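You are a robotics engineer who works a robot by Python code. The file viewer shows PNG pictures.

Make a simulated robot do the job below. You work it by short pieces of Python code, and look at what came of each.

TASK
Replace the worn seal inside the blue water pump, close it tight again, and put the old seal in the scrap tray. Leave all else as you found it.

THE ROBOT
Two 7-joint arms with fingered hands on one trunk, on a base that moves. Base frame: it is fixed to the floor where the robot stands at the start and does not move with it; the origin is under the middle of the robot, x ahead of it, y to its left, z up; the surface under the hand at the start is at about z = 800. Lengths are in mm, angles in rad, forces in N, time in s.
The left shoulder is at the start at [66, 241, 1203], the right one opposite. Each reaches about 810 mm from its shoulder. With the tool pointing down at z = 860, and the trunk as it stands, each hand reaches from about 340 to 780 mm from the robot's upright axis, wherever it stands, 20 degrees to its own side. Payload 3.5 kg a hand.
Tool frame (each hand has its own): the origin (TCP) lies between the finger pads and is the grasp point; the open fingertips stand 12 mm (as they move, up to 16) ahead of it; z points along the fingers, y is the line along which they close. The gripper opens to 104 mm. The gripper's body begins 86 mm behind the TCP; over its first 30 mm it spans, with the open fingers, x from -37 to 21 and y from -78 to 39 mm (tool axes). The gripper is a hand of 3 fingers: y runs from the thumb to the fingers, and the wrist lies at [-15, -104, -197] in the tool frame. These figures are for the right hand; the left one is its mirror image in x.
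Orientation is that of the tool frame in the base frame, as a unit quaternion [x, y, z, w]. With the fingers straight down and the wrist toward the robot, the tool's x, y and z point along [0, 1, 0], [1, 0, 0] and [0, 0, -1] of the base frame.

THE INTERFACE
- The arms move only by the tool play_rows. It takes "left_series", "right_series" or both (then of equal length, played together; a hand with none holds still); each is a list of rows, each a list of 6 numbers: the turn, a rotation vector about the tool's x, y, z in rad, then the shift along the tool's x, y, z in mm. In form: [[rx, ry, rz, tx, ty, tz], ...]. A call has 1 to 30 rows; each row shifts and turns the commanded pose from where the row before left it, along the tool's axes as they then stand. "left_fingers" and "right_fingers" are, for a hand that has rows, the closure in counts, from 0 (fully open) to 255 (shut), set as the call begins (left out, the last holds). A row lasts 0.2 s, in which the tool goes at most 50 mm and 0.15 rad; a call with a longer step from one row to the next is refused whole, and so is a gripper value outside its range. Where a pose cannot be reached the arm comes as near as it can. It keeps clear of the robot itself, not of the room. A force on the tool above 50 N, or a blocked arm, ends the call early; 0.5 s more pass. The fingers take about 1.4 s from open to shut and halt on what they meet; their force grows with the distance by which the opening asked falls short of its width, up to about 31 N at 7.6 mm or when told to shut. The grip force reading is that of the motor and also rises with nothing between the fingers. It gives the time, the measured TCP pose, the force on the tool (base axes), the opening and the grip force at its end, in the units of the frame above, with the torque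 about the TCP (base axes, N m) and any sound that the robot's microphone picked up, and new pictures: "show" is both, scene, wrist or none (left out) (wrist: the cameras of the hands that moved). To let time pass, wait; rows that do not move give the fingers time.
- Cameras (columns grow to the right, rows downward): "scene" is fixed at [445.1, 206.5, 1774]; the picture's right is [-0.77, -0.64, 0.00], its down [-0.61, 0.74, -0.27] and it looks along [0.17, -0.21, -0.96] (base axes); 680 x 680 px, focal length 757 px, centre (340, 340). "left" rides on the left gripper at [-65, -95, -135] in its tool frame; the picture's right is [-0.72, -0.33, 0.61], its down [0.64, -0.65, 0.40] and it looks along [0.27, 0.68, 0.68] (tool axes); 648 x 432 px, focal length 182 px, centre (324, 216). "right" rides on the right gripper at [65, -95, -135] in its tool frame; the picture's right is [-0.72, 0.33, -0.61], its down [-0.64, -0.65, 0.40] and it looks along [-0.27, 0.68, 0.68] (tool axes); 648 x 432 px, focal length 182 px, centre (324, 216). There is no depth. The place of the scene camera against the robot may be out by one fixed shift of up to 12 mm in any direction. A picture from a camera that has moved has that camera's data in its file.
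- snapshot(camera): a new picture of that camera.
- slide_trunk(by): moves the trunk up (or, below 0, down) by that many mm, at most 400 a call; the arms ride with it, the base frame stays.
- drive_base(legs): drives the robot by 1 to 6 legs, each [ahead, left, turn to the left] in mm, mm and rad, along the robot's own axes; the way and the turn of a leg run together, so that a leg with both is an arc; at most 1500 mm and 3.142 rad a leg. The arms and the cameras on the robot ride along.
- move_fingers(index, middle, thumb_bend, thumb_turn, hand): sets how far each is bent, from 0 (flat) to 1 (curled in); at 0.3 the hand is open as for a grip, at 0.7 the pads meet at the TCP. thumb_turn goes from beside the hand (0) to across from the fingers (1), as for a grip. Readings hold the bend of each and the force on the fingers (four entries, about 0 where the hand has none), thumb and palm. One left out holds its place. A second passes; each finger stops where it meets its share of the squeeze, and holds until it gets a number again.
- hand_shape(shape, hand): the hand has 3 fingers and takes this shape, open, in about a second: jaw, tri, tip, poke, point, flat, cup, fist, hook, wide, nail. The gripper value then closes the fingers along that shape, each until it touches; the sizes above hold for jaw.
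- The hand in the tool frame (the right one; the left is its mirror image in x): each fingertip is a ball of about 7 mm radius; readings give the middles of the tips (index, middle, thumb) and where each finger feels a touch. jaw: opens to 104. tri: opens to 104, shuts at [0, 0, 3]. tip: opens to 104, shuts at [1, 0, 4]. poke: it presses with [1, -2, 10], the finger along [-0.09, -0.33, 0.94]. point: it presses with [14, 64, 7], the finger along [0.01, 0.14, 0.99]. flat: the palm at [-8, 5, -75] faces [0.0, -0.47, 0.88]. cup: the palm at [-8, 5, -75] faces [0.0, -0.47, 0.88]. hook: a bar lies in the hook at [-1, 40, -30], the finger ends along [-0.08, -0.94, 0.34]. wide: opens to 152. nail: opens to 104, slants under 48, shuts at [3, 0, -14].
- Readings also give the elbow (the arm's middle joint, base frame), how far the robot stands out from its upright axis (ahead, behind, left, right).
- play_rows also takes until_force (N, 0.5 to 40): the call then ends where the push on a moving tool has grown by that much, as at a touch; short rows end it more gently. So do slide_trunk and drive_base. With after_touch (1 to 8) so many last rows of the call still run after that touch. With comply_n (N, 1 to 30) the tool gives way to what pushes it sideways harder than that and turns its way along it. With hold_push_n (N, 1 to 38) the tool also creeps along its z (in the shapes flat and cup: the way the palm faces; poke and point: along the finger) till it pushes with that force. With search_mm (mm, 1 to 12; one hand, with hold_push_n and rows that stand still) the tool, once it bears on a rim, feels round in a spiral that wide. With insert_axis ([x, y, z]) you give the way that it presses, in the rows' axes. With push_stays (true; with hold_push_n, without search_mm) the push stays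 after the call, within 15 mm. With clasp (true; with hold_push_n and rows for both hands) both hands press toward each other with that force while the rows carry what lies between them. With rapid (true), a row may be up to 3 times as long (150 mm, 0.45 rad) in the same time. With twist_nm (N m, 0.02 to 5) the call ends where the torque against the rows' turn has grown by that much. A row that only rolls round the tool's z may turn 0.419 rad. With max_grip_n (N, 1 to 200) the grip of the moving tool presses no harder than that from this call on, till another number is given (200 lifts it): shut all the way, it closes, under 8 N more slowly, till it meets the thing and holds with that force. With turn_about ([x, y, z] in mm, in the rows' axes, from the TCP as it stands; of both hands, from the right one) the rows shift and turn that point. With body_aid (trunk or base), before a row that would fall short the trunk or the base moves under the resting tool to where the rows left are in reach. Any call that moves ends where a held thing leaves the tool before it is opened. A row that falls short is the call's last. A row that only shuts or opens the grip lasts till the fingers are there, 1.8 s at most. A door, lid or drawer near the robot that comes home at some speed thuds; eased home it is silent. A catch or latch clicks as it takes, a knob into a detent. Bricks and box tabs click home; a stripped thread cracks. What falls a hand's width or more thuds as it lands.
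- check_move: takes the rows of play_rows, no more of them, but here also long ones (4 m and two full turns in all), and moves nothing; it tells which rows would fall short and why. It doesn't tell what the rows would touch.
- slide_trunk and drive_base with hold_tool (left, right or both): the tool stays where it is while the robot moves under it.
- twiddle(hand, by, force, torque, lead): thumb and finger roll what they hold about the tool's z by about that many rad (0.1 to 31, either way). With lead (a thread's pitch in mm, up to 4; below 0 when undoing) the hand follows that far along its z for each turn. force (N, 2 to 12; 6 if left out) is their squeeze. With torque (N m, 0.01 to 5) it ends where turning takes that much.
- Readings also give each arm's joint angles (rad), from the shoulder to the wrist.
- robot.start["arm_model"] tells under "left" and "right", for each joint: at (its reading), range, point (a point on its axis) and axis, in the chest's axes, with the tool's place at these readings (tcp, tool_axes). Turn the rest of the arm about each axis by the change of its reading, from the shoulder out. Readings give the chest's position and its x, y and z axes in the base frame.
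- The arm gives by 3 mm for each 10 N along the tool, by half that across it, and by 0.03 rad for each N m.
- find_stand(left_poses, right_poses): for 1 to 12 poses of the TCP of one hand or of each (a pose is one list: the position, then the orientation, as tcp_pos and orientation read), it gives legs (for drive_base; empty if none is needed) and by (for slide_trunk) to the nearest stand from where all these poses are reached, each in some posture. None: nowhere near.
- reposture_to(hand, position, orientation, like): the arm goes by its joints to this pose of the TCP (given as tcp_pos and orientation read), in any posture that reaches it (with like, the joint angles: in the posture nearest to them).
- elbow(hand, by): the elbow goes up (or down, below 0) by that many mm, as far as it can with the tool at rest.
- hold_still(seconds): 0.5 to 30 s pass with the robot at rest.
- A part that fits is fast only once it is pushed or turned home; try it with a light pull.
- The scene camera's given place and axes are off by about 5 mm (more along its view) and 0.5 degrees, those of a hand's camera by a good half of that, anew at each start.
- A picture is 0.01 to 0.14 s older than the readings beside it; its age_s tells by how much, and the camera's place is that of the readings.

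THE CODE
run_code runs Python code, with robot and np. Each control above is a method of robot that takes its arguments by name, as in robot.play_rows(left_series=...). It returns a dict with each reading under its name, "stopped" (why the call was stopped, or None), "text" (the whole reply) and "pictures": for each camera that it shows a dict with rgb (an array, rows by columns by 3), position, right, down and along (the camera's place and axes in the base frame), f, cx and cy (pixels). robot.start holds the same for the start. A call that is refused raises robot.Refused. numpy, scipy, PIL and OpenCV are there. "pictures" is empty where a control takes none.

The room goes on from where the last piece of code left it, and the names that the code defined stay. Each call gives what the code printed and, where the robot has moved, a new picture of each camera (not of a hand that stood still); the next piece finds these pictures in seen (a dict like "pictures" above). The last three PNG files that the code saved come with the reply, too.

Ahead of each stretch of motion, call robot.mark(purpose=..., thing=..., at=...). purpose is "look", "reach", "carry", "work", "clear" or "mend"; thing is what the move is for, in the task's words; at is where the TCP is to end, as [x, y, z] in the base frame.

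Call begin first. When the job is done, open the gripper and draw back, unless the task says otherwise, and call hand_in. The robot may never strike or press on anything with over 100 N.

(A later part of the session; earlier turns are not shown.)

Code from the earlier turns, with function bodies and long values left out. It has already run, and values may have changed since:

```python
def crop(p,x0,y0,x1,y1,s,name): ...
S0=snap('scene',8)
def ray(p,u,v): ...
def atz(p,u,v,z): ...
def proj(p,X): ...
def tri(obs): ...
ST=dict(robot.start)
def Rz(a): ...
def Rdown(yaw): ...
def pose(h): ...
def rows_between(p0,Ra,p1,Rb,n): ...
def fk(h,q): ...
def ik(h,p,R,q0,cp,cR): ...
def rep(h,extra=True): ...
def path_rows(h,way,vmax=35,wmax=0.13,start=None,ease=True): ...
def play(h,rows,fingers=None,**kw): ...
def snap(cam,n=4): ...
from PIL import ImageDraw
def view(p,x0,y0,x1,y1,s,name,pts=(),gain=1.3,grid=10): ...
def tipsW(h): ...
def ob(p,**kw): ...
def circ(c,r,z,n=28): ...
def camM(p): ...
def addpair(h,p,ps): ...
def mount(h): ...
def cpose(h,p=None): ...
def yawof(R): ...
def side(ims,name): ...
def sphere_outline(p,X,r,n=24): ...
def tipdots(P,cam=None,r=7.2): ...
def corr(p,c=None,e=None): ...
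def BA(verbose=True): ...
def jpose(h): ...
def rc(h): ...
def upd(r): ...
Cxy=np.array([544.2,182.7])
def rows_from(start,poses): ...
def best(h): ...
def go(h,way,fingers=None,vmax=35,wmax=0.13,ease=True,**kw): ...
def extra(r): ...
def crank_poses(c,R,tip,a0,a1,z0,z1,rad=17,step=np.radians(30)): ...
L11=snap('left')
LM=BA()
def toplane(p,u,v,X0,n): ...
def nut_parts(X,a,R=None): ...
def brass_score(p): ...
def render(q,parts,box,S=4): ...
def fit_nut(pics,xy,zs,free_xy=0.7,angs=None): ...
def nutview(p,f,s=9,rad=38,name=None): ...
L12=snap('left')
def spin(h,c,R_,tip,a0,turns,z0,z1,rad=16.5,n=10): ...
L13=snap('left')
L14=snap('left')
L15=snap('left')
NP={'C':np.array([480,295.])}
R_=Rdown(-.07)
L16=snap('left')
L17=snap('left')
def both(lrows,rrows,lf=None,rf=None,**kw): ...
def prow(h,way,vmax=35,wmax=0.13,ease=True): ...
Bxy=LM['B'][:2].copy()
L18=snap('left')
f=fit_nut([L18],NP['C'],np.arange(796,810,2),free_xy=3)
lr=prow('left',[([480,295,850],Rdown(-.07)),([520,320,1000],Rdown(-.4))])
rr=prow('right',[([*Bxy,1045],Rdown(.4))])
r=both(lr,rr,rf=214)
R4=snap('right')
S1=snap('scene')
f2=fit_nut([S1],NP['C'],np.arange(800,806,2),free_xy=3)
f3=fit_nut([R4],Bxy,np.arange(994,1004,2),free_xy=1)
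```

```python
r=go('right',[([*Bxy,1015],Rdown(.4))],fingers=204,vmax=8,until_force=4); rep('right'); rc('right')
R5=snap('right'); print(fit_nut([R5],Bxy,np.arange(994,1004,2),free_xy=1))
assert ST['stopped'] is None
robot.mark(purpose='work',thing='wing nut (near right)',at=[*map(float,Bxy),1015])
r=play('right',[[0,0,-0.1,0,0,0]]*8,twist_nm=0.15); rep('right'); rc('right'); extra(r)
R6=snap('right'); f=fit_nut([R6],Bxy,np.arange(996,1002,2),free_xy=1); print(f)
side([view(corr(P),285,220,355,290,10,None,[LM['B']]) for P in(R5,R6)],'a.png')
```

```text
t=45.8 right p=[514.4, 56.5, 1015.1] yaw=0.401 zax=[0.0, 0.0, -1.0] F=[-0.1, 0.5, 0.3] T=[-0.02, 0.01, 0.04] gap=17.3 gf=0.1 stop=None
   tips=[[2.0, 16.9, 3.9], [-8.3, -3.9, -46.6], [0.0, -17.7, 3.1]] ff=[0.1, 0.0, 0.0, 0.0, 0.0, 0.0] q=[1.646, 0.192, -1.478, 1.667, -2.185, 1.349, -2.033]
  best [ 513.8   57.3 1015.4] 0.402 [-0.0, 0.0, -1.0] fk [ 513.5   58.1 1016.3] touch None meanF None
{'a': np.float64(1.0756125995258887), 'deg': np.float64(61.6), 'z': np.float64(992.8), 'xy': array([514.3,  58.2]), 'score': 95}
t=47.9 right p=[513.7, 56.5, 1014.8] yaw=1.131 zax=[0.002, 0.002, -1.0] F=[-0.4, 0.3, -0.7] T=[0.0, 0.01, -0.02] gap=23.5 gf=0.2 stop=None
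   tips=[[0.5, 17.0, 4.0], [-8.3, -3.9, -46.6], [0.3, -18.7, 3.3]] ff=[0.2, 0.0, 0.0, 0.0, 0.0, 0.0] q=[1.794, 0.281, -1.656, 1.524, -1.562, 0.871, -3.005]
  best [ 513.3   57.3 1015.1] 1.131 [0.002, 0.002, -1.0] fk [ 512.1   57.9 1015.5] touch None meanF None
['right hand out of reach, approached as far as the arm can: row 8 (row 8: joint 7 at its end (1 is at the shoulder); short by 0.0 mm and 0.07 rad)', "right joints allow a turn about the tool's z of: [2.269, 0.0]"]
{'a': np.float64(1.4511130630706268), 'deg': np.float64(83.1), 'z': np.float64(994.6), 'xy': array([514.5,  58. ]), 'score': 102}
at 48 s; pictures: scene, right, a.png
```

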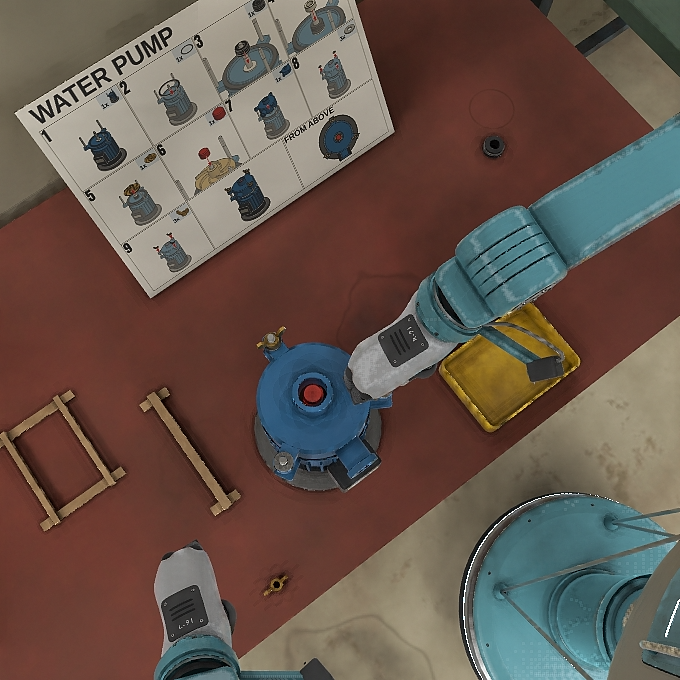

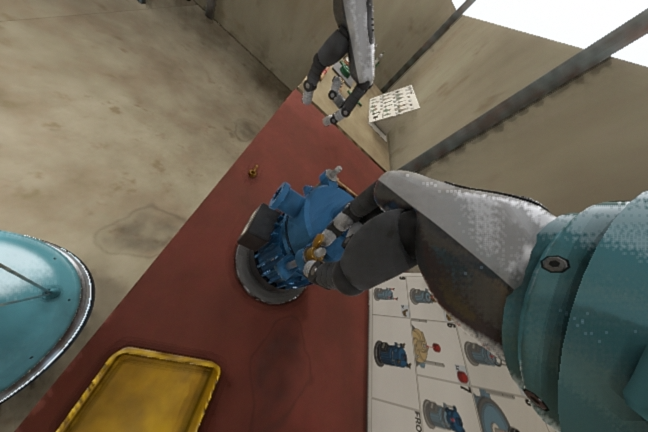

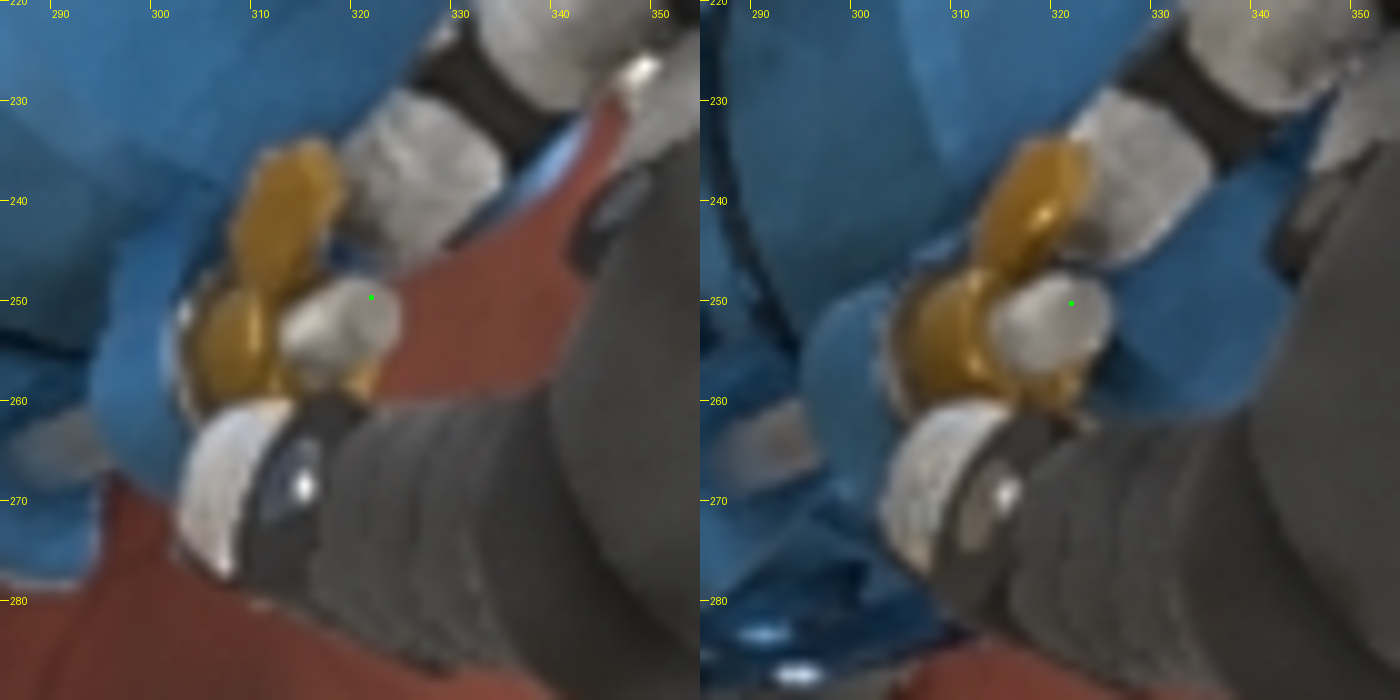

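```python
Rr=Rdown(.4); tipR=np.array([1.0,34.3,3.6]); RAD=15.7
def cpt(c,a,z,R,tip,rad=RAD): return (np.array([c[0]+rad*np.cos(a),c[1]+rad*np.sin(a),z])-R@tip,R)
st=best('right')
r1=rows_from(st,[(np.array([*Bxy,1015.5]),Rdown(1.13))])+[[0,0,d,0,0,0] for d in(.3,.3,.13)]
p2=[cpt(Bxy,.45,1012,Rr,tipR,24),cpt(Bxy,.7,1012,Rr,tipR)]+crank_poses(Bxy,Rr,tipR,.7,np.radians(60+720),1012,1014.5,rad=RAD,step=np.radians(36))
rows=r1+rows_from((np.array([*Bxy,1015.5]),Rr),p2); print(len(rows))
r=play('right',rows,fingers=120); rep('right'); rc('right'); extra(r)
R7=snap('right'); f=fit_nut([R7],Bxy,np.arange(996,1008,2),free_xy=.7); print(f); nutview(R7,f,name='a.png')
```

```text
27
t=53.8 right p=[491.5, 58.6, 1018.4] yaw=0.401 zax=[-0.003, -0.001, -1.0] F=[0.7, -0.8, -0.8] T=[-0.04, -0.01, -0.03] gap=63.1 gf=0.1 stop=None
   tips=[[-0.5, 42.8, 4.7], [-8.3, -3.9, -46.6], [-0.8, -35.9, 3.8]] ff=[1.1, 0.0, 0.0, 0.0, 0.0, 0.0] q=[1.892, 0.192, -1.742, 1.754, -2.033, 1.18, -1.831]
  best [ 492.    58.3 1018.1] 0.401 [-0.003, -0.002, -1.0] fk [ 492.    57.8 1017.6] touch [[-0.8, 36.5, 4.4], None, None] meanF None
["right joints allow a turn about the tool's z of: [1.745, -0.698]"]
{'a': np.float64(0.9225778417081812), 'deg': np.float64(52.9), 'z': np.float64(1003.0), 'xy': array([514.5,  58.8]), 'score': 149}
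at 55 s; pictures: scene, right, a.png
```

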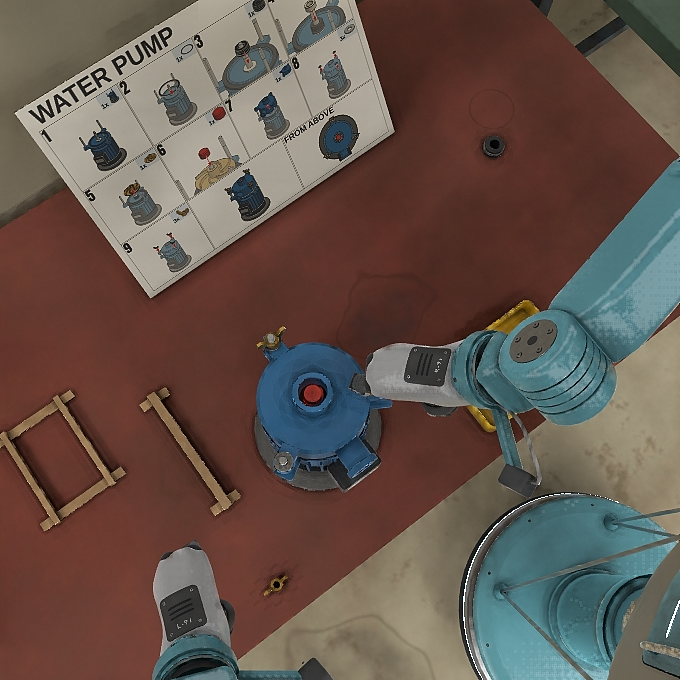

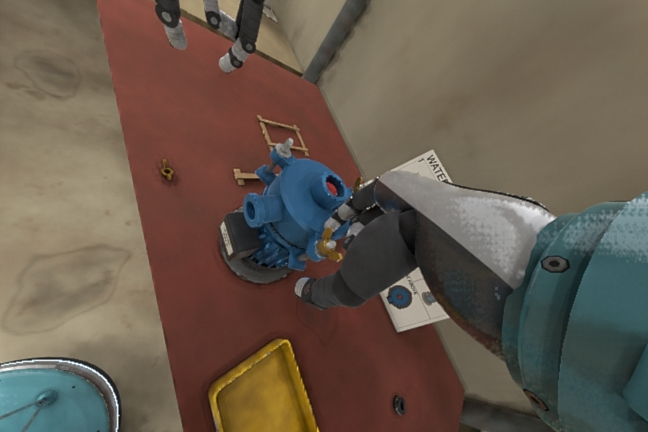

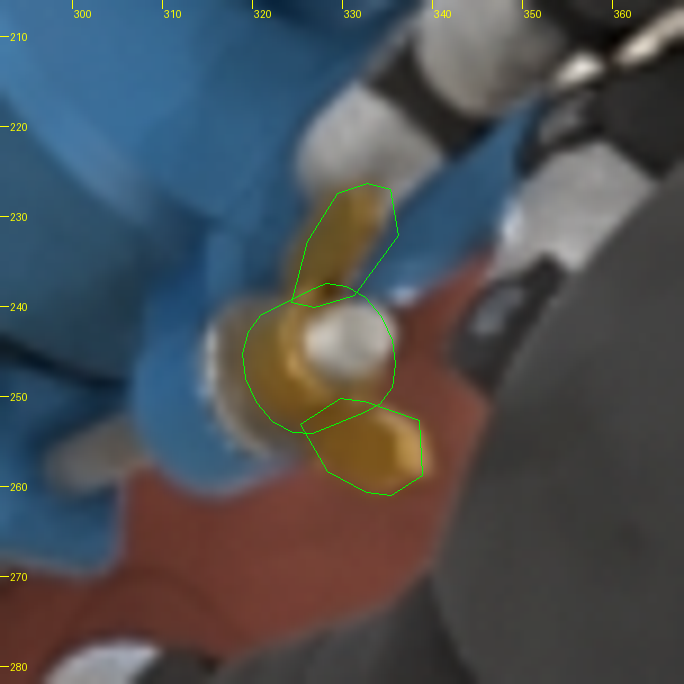

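```python
def cview(p,xy,zc,circs,s=16,rad=20,gain=1.5):
    q=corr(p);c=proj(q,[*xy,zc]).astype(int);im=view(q,int(c[0]-rad),int(c[1]-rad),int(c[0]+rad),int(c[1]+rad),s,None,gain=gain);d=ImageDraw.Draw(im)
    for (r_,z_,col) in circs:
        for X in circ(xy,r_,z_,36):
            u,v=(proj(q,X)-(c-rad))*s; d.ellipse([u-1.2,v-1.2,u+1.2,v+1.2],fill=col)
    return im
def ncirc(z): return [(3.2,1016.4,'lime'),(4,z+9.5,'red'),(7.8,z+9.5,'red'),(7.8,z,'cyan'),(10,998.7,'lime')]
side([cview(R6,Bxy,1008,ncirc(998.7),s=13),cview(R7,Bxy,1008,ncirc(1002.5),s=13),cview(R4,Bxy,1008,ncirc(998.7),s=13)],'a.png')
side([cview(L11,Cxy,1008,ncirc(998.7),s=13),cview(L12,Cxy,1008,ncirc(1000),s=13),cview(L13,Cxy,1008,ncirc(1002.5),s=13)],'b.png')
L19=snap('left'); view(L19,440,0,530,70,12,'c.png')
```

```text
at 55 s; pictures: a.png, b.png, c.png
```

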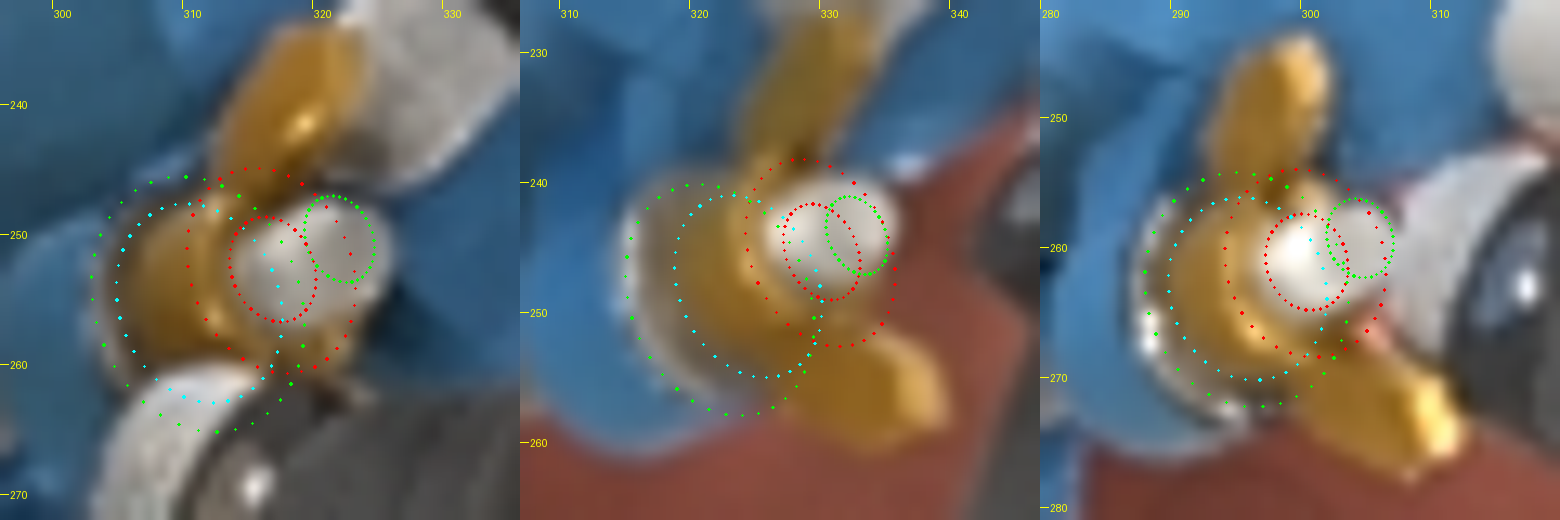

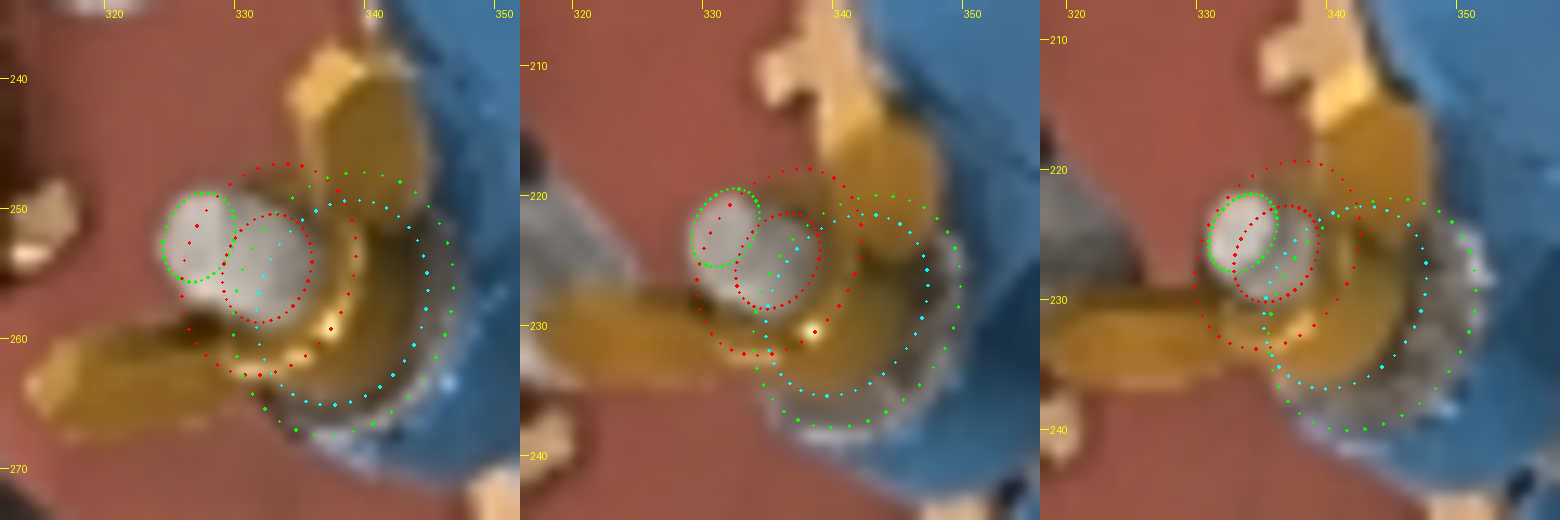

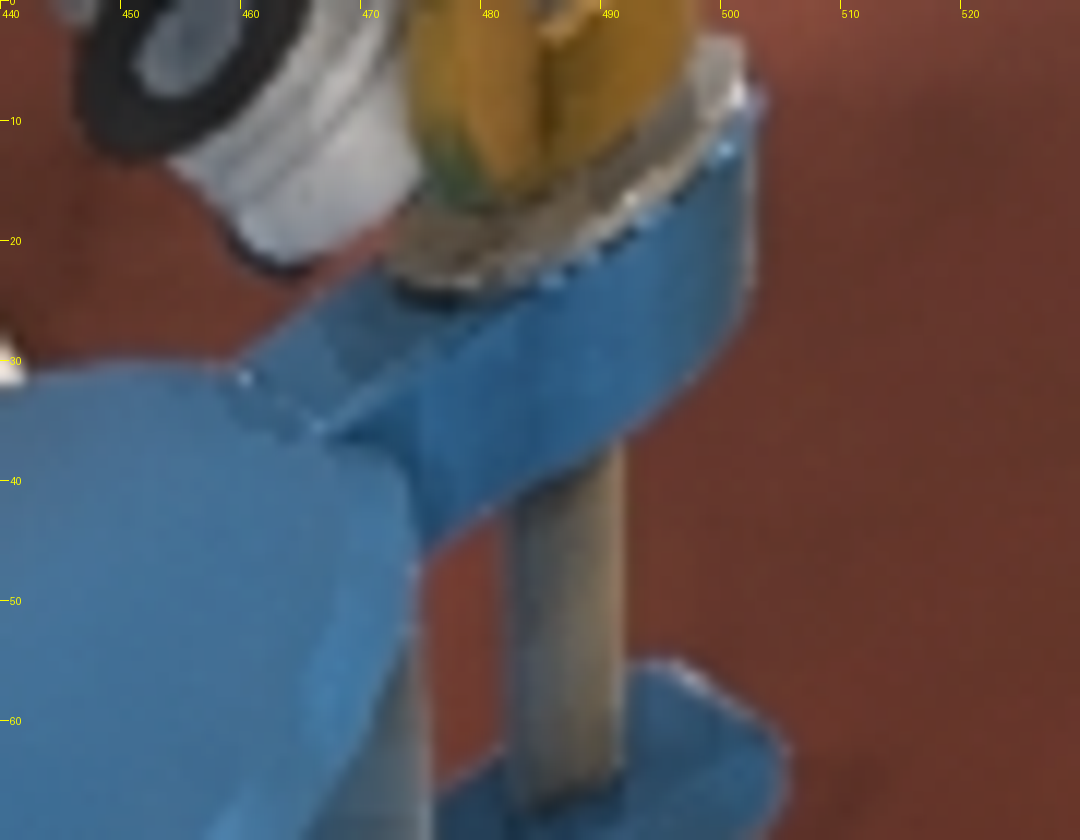

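```python
tipR2=np.array([0.3,36.3,3.8])
st=cpt(Bxy,np.radians(60),1014.5,Rr,tipR)
ps=crank_poses(Bxy,Rr,tipR2,np.radians(60),np.radians(85+720),1014.5,1015.5,rad=15,step=np.radians(33))
r=play('right',rows_from(st,ps)); rep('right'); rc('right'); extra(r)
R8=snap('right'); f=fit_nut([R8],Bxy,np.arange(1000,1005,2),free_xy=.7); print(f)
L20=snap('left')
side([nutview(R8,f,s=7),cview(R8,Bxy,1008,ncirc(1002.5),s=13),view(L20,450,0,510,40,10,None)],'a.png')
```

```text
t=60.3 right p=[482.3, 40.7, 1018.3] yaw=0.360 zax=[0.005, -0.025, -1.0] F=[-10.9, -37.1, 9.1] T=[-0.17, -0.16, -0.86] gap=46.8 gf=0.0 stop=None
   tips=[[-1.0, 26.3, 2.6], [-8.3, -3.9, -46.6], [-0.8, -35.9, 3.8]] ff=[40.0, 0.0, 0.1, 0.1, 0.0, 0.0] q=[1.901, 0.209, -1.744, 1.806, -2.046, 1.237, -1.78]
  best [ 482.3   40.9 1018.5] 0.36 [0.004, -0.023, -1.0] fk [ 482.2   41.4 1019.1] touch [[2.2, 30.4, 6.5], None, None] meanF None
["right joints allow a turn about the tool's z of: [1.745, -0.698]"]
{'a': np.float64(2.154020947102038), 'deg': np.float64(123.4), 'z': np.float64(1005.7), 'xy': array([514.6,  58.8]), 'score': -98}
at 62 s; pictures: scene, right, a.png
```

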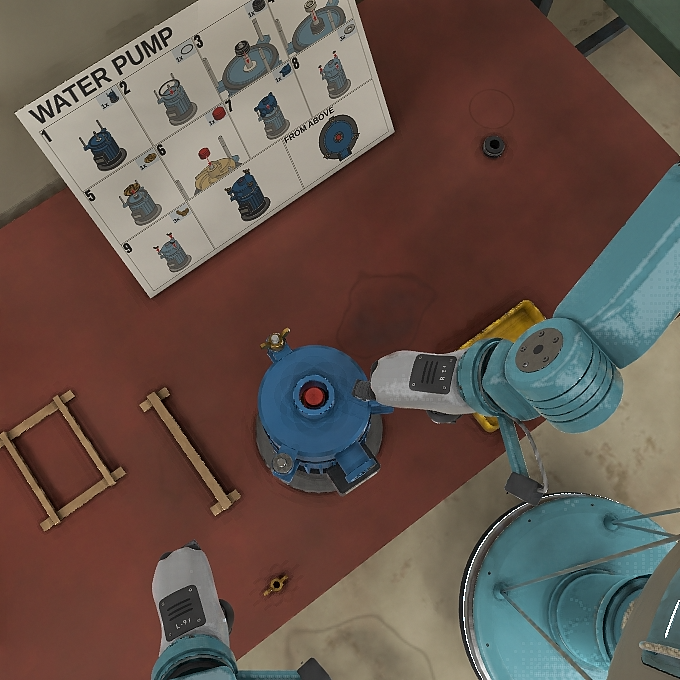

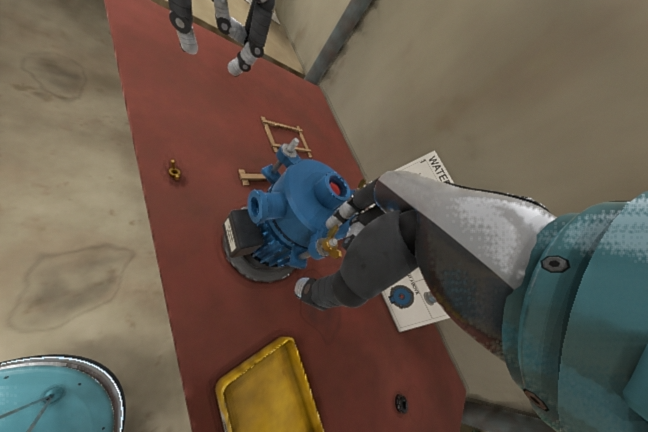

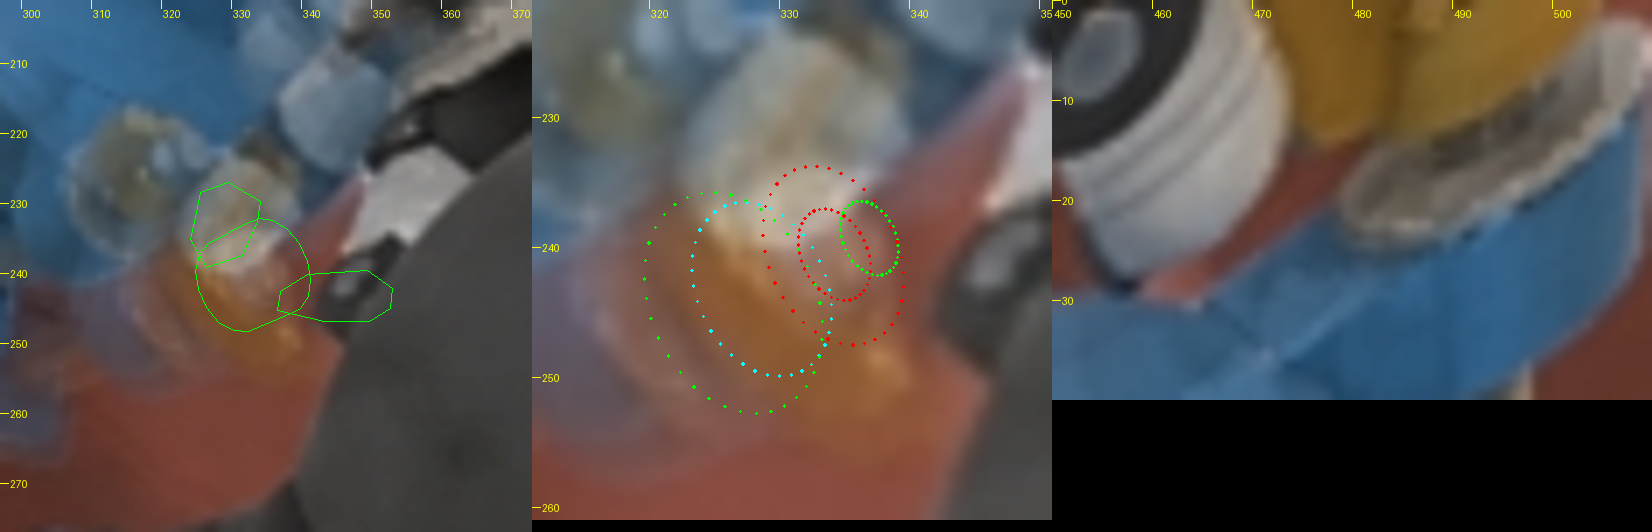

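```python
r=upd(robot.hold_still(seconds=0.5)); rep('right'); rc('right'); extra(r)
R9=snap('right');S2=snap('scene');L21=snap('left')
view(corr(S2),245,320,410,500,7,'a.png',[LM[k] for k in('A','B','C','boss')])
view(corr(R9),240,125,375,280,8,'b.png',[LM[k] for k in('A','B','C','boss')])
view(corr(L21),345,0,525,170,7,'c.png',[LM[k] for k in('A','B','C','boss')])
```

```text
t=63.1 right p=[485.6, 64.5, 1016.8] yaw=0.411 zax=[-0.003, 0.002, -1.0] F=[10.8, 13.3, -3.6] T=[-0.05, 0.14, 0.31] gap=58.6 gf=0.3 stop=None
   tips=[[1.3, 37.2, 4.0], [-8.3, -3.9, -46.6], [-0.8, -35.9, 3.8]] ff=[17.5, 0.1, 0.1, 0.0, 0.0, 0.1] q=[1.888, 0.188, -1.733, 1.775, -2.042, 1.185, -1.819]
  best [ 485.2   64.7 1018.2] 0.413 [-0.003, 0.002, -1.0] fk [ 483.    64.8 1019.6] touch [[-0.9, 34.2, 0.5], None, None] meanF [11.36, 11.99, -3.13]
[]
at 65 s; pictures: scene, right, a.png, b.png, c.png
```

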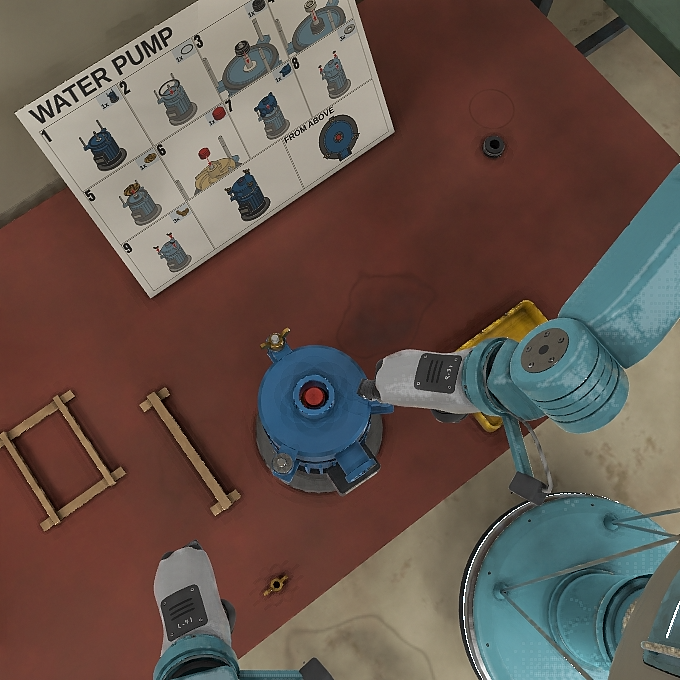

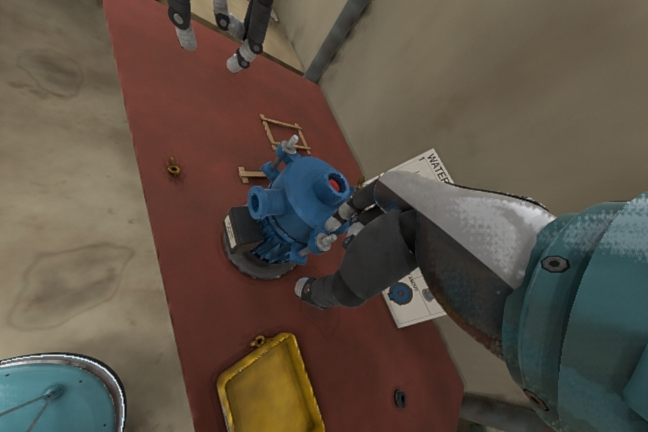

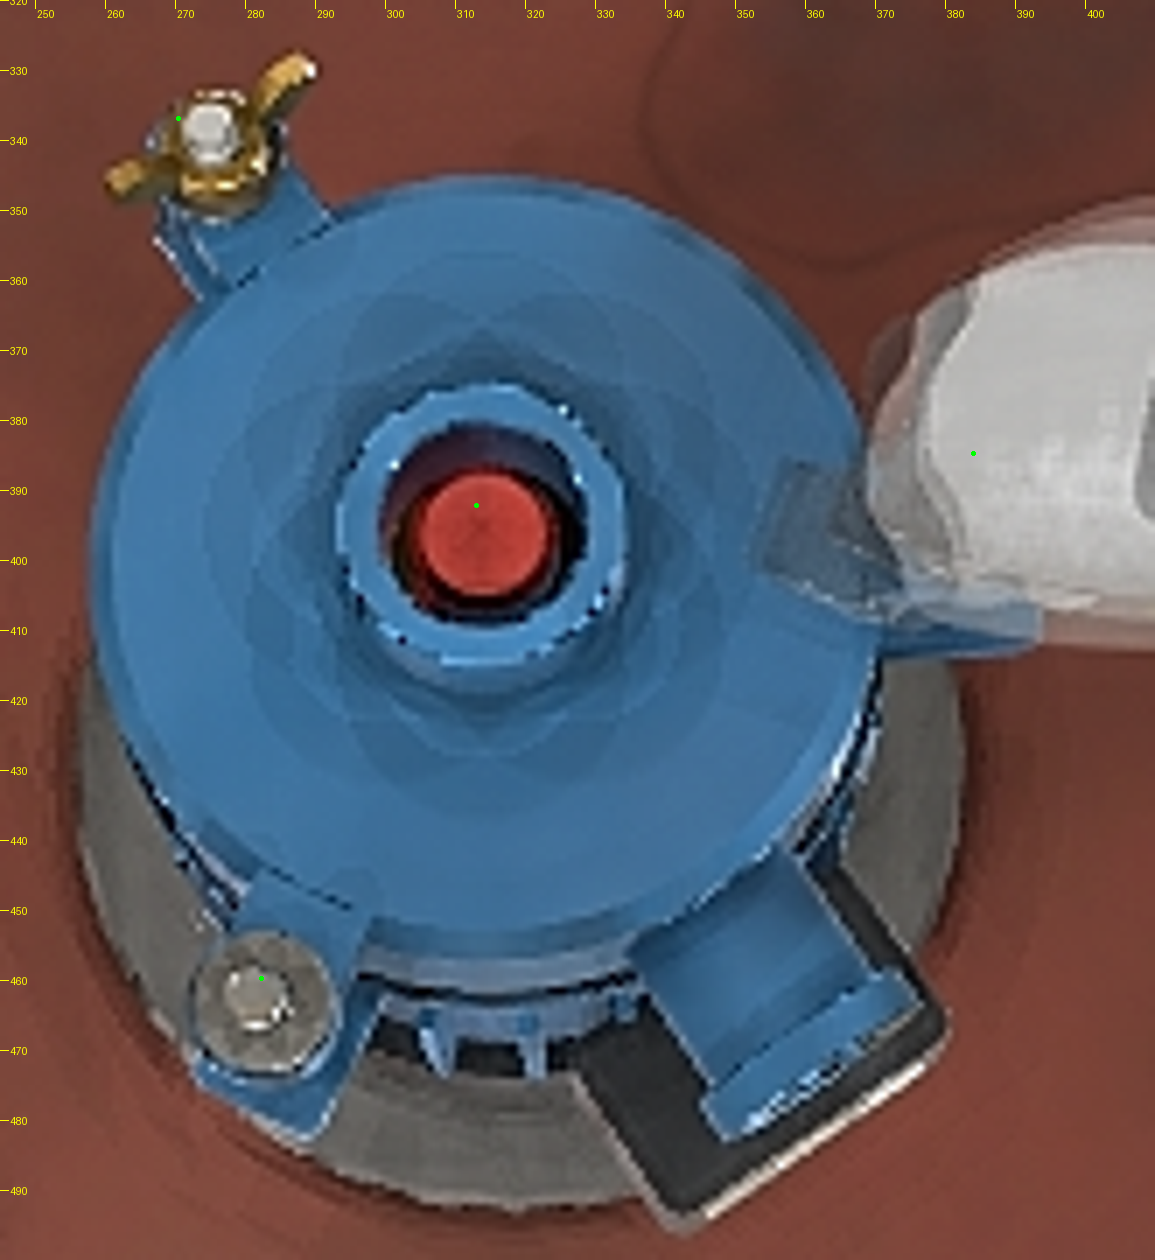

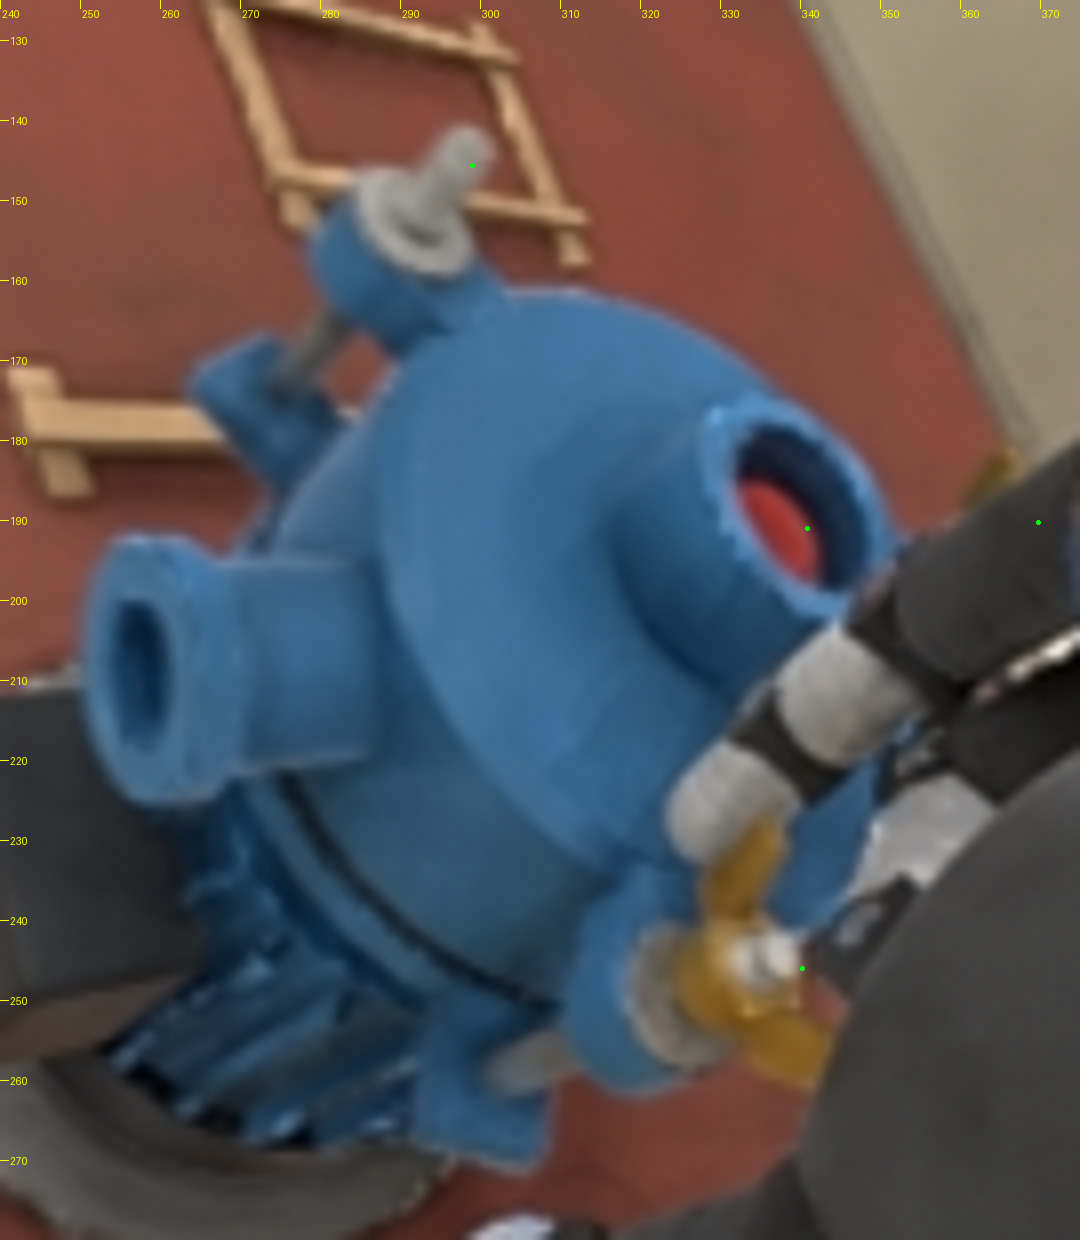

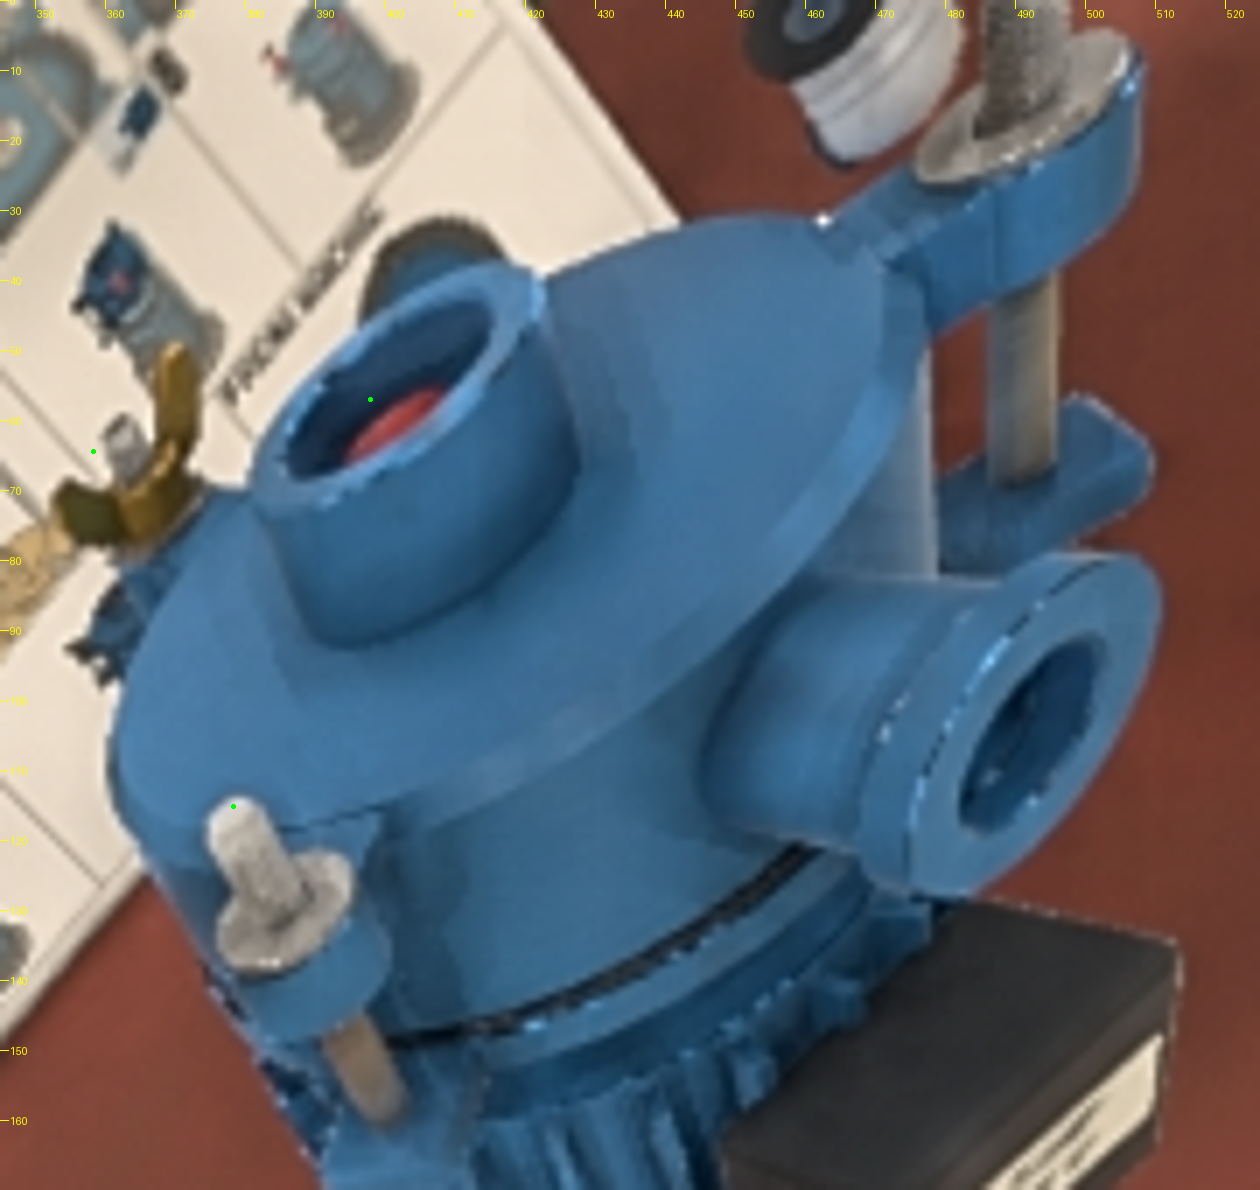

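```python
R10=snap('right');S3=snap('scene');L22=snap('left')
view(corr(R10),225,315,305,385,14,'a.png',gain=1.6)
view(corr(L22),480,0,648,130,7,'b.png',gain=1.6)
print(atz(corr(R10),258,341,808))
X=atz(corr(R10),258,341,808); print(proj(corr(S3),X),proj(corr(L22),X))
view(corr(R10),240,125,375,280,8,'c.png',[LM[k] for k in('A','B','C','boss')])
for nm,(u,v) in dict(tray0=(440,368),tray1=(527,299),tray2=(581,364),tray3=(489,432),seal=(494.8,144.3)).items():
    print(nm,atz(corr(S0),u,v,820))
```

```text
[450.9 -23.6 808. ]
[452.8 401.7] [574.1 103.3]
tray0 [490.6 -45.4 820. ]
tray1 [ 459.2 -194.3  820. ]
tray2 [ 352.7 -166.8  820. ]
tray3 [391.6 -19.  820. ]
seal [ 630.  -352.5  820. ]
at 65 s; pictures: a.png, b.png, c.png
```

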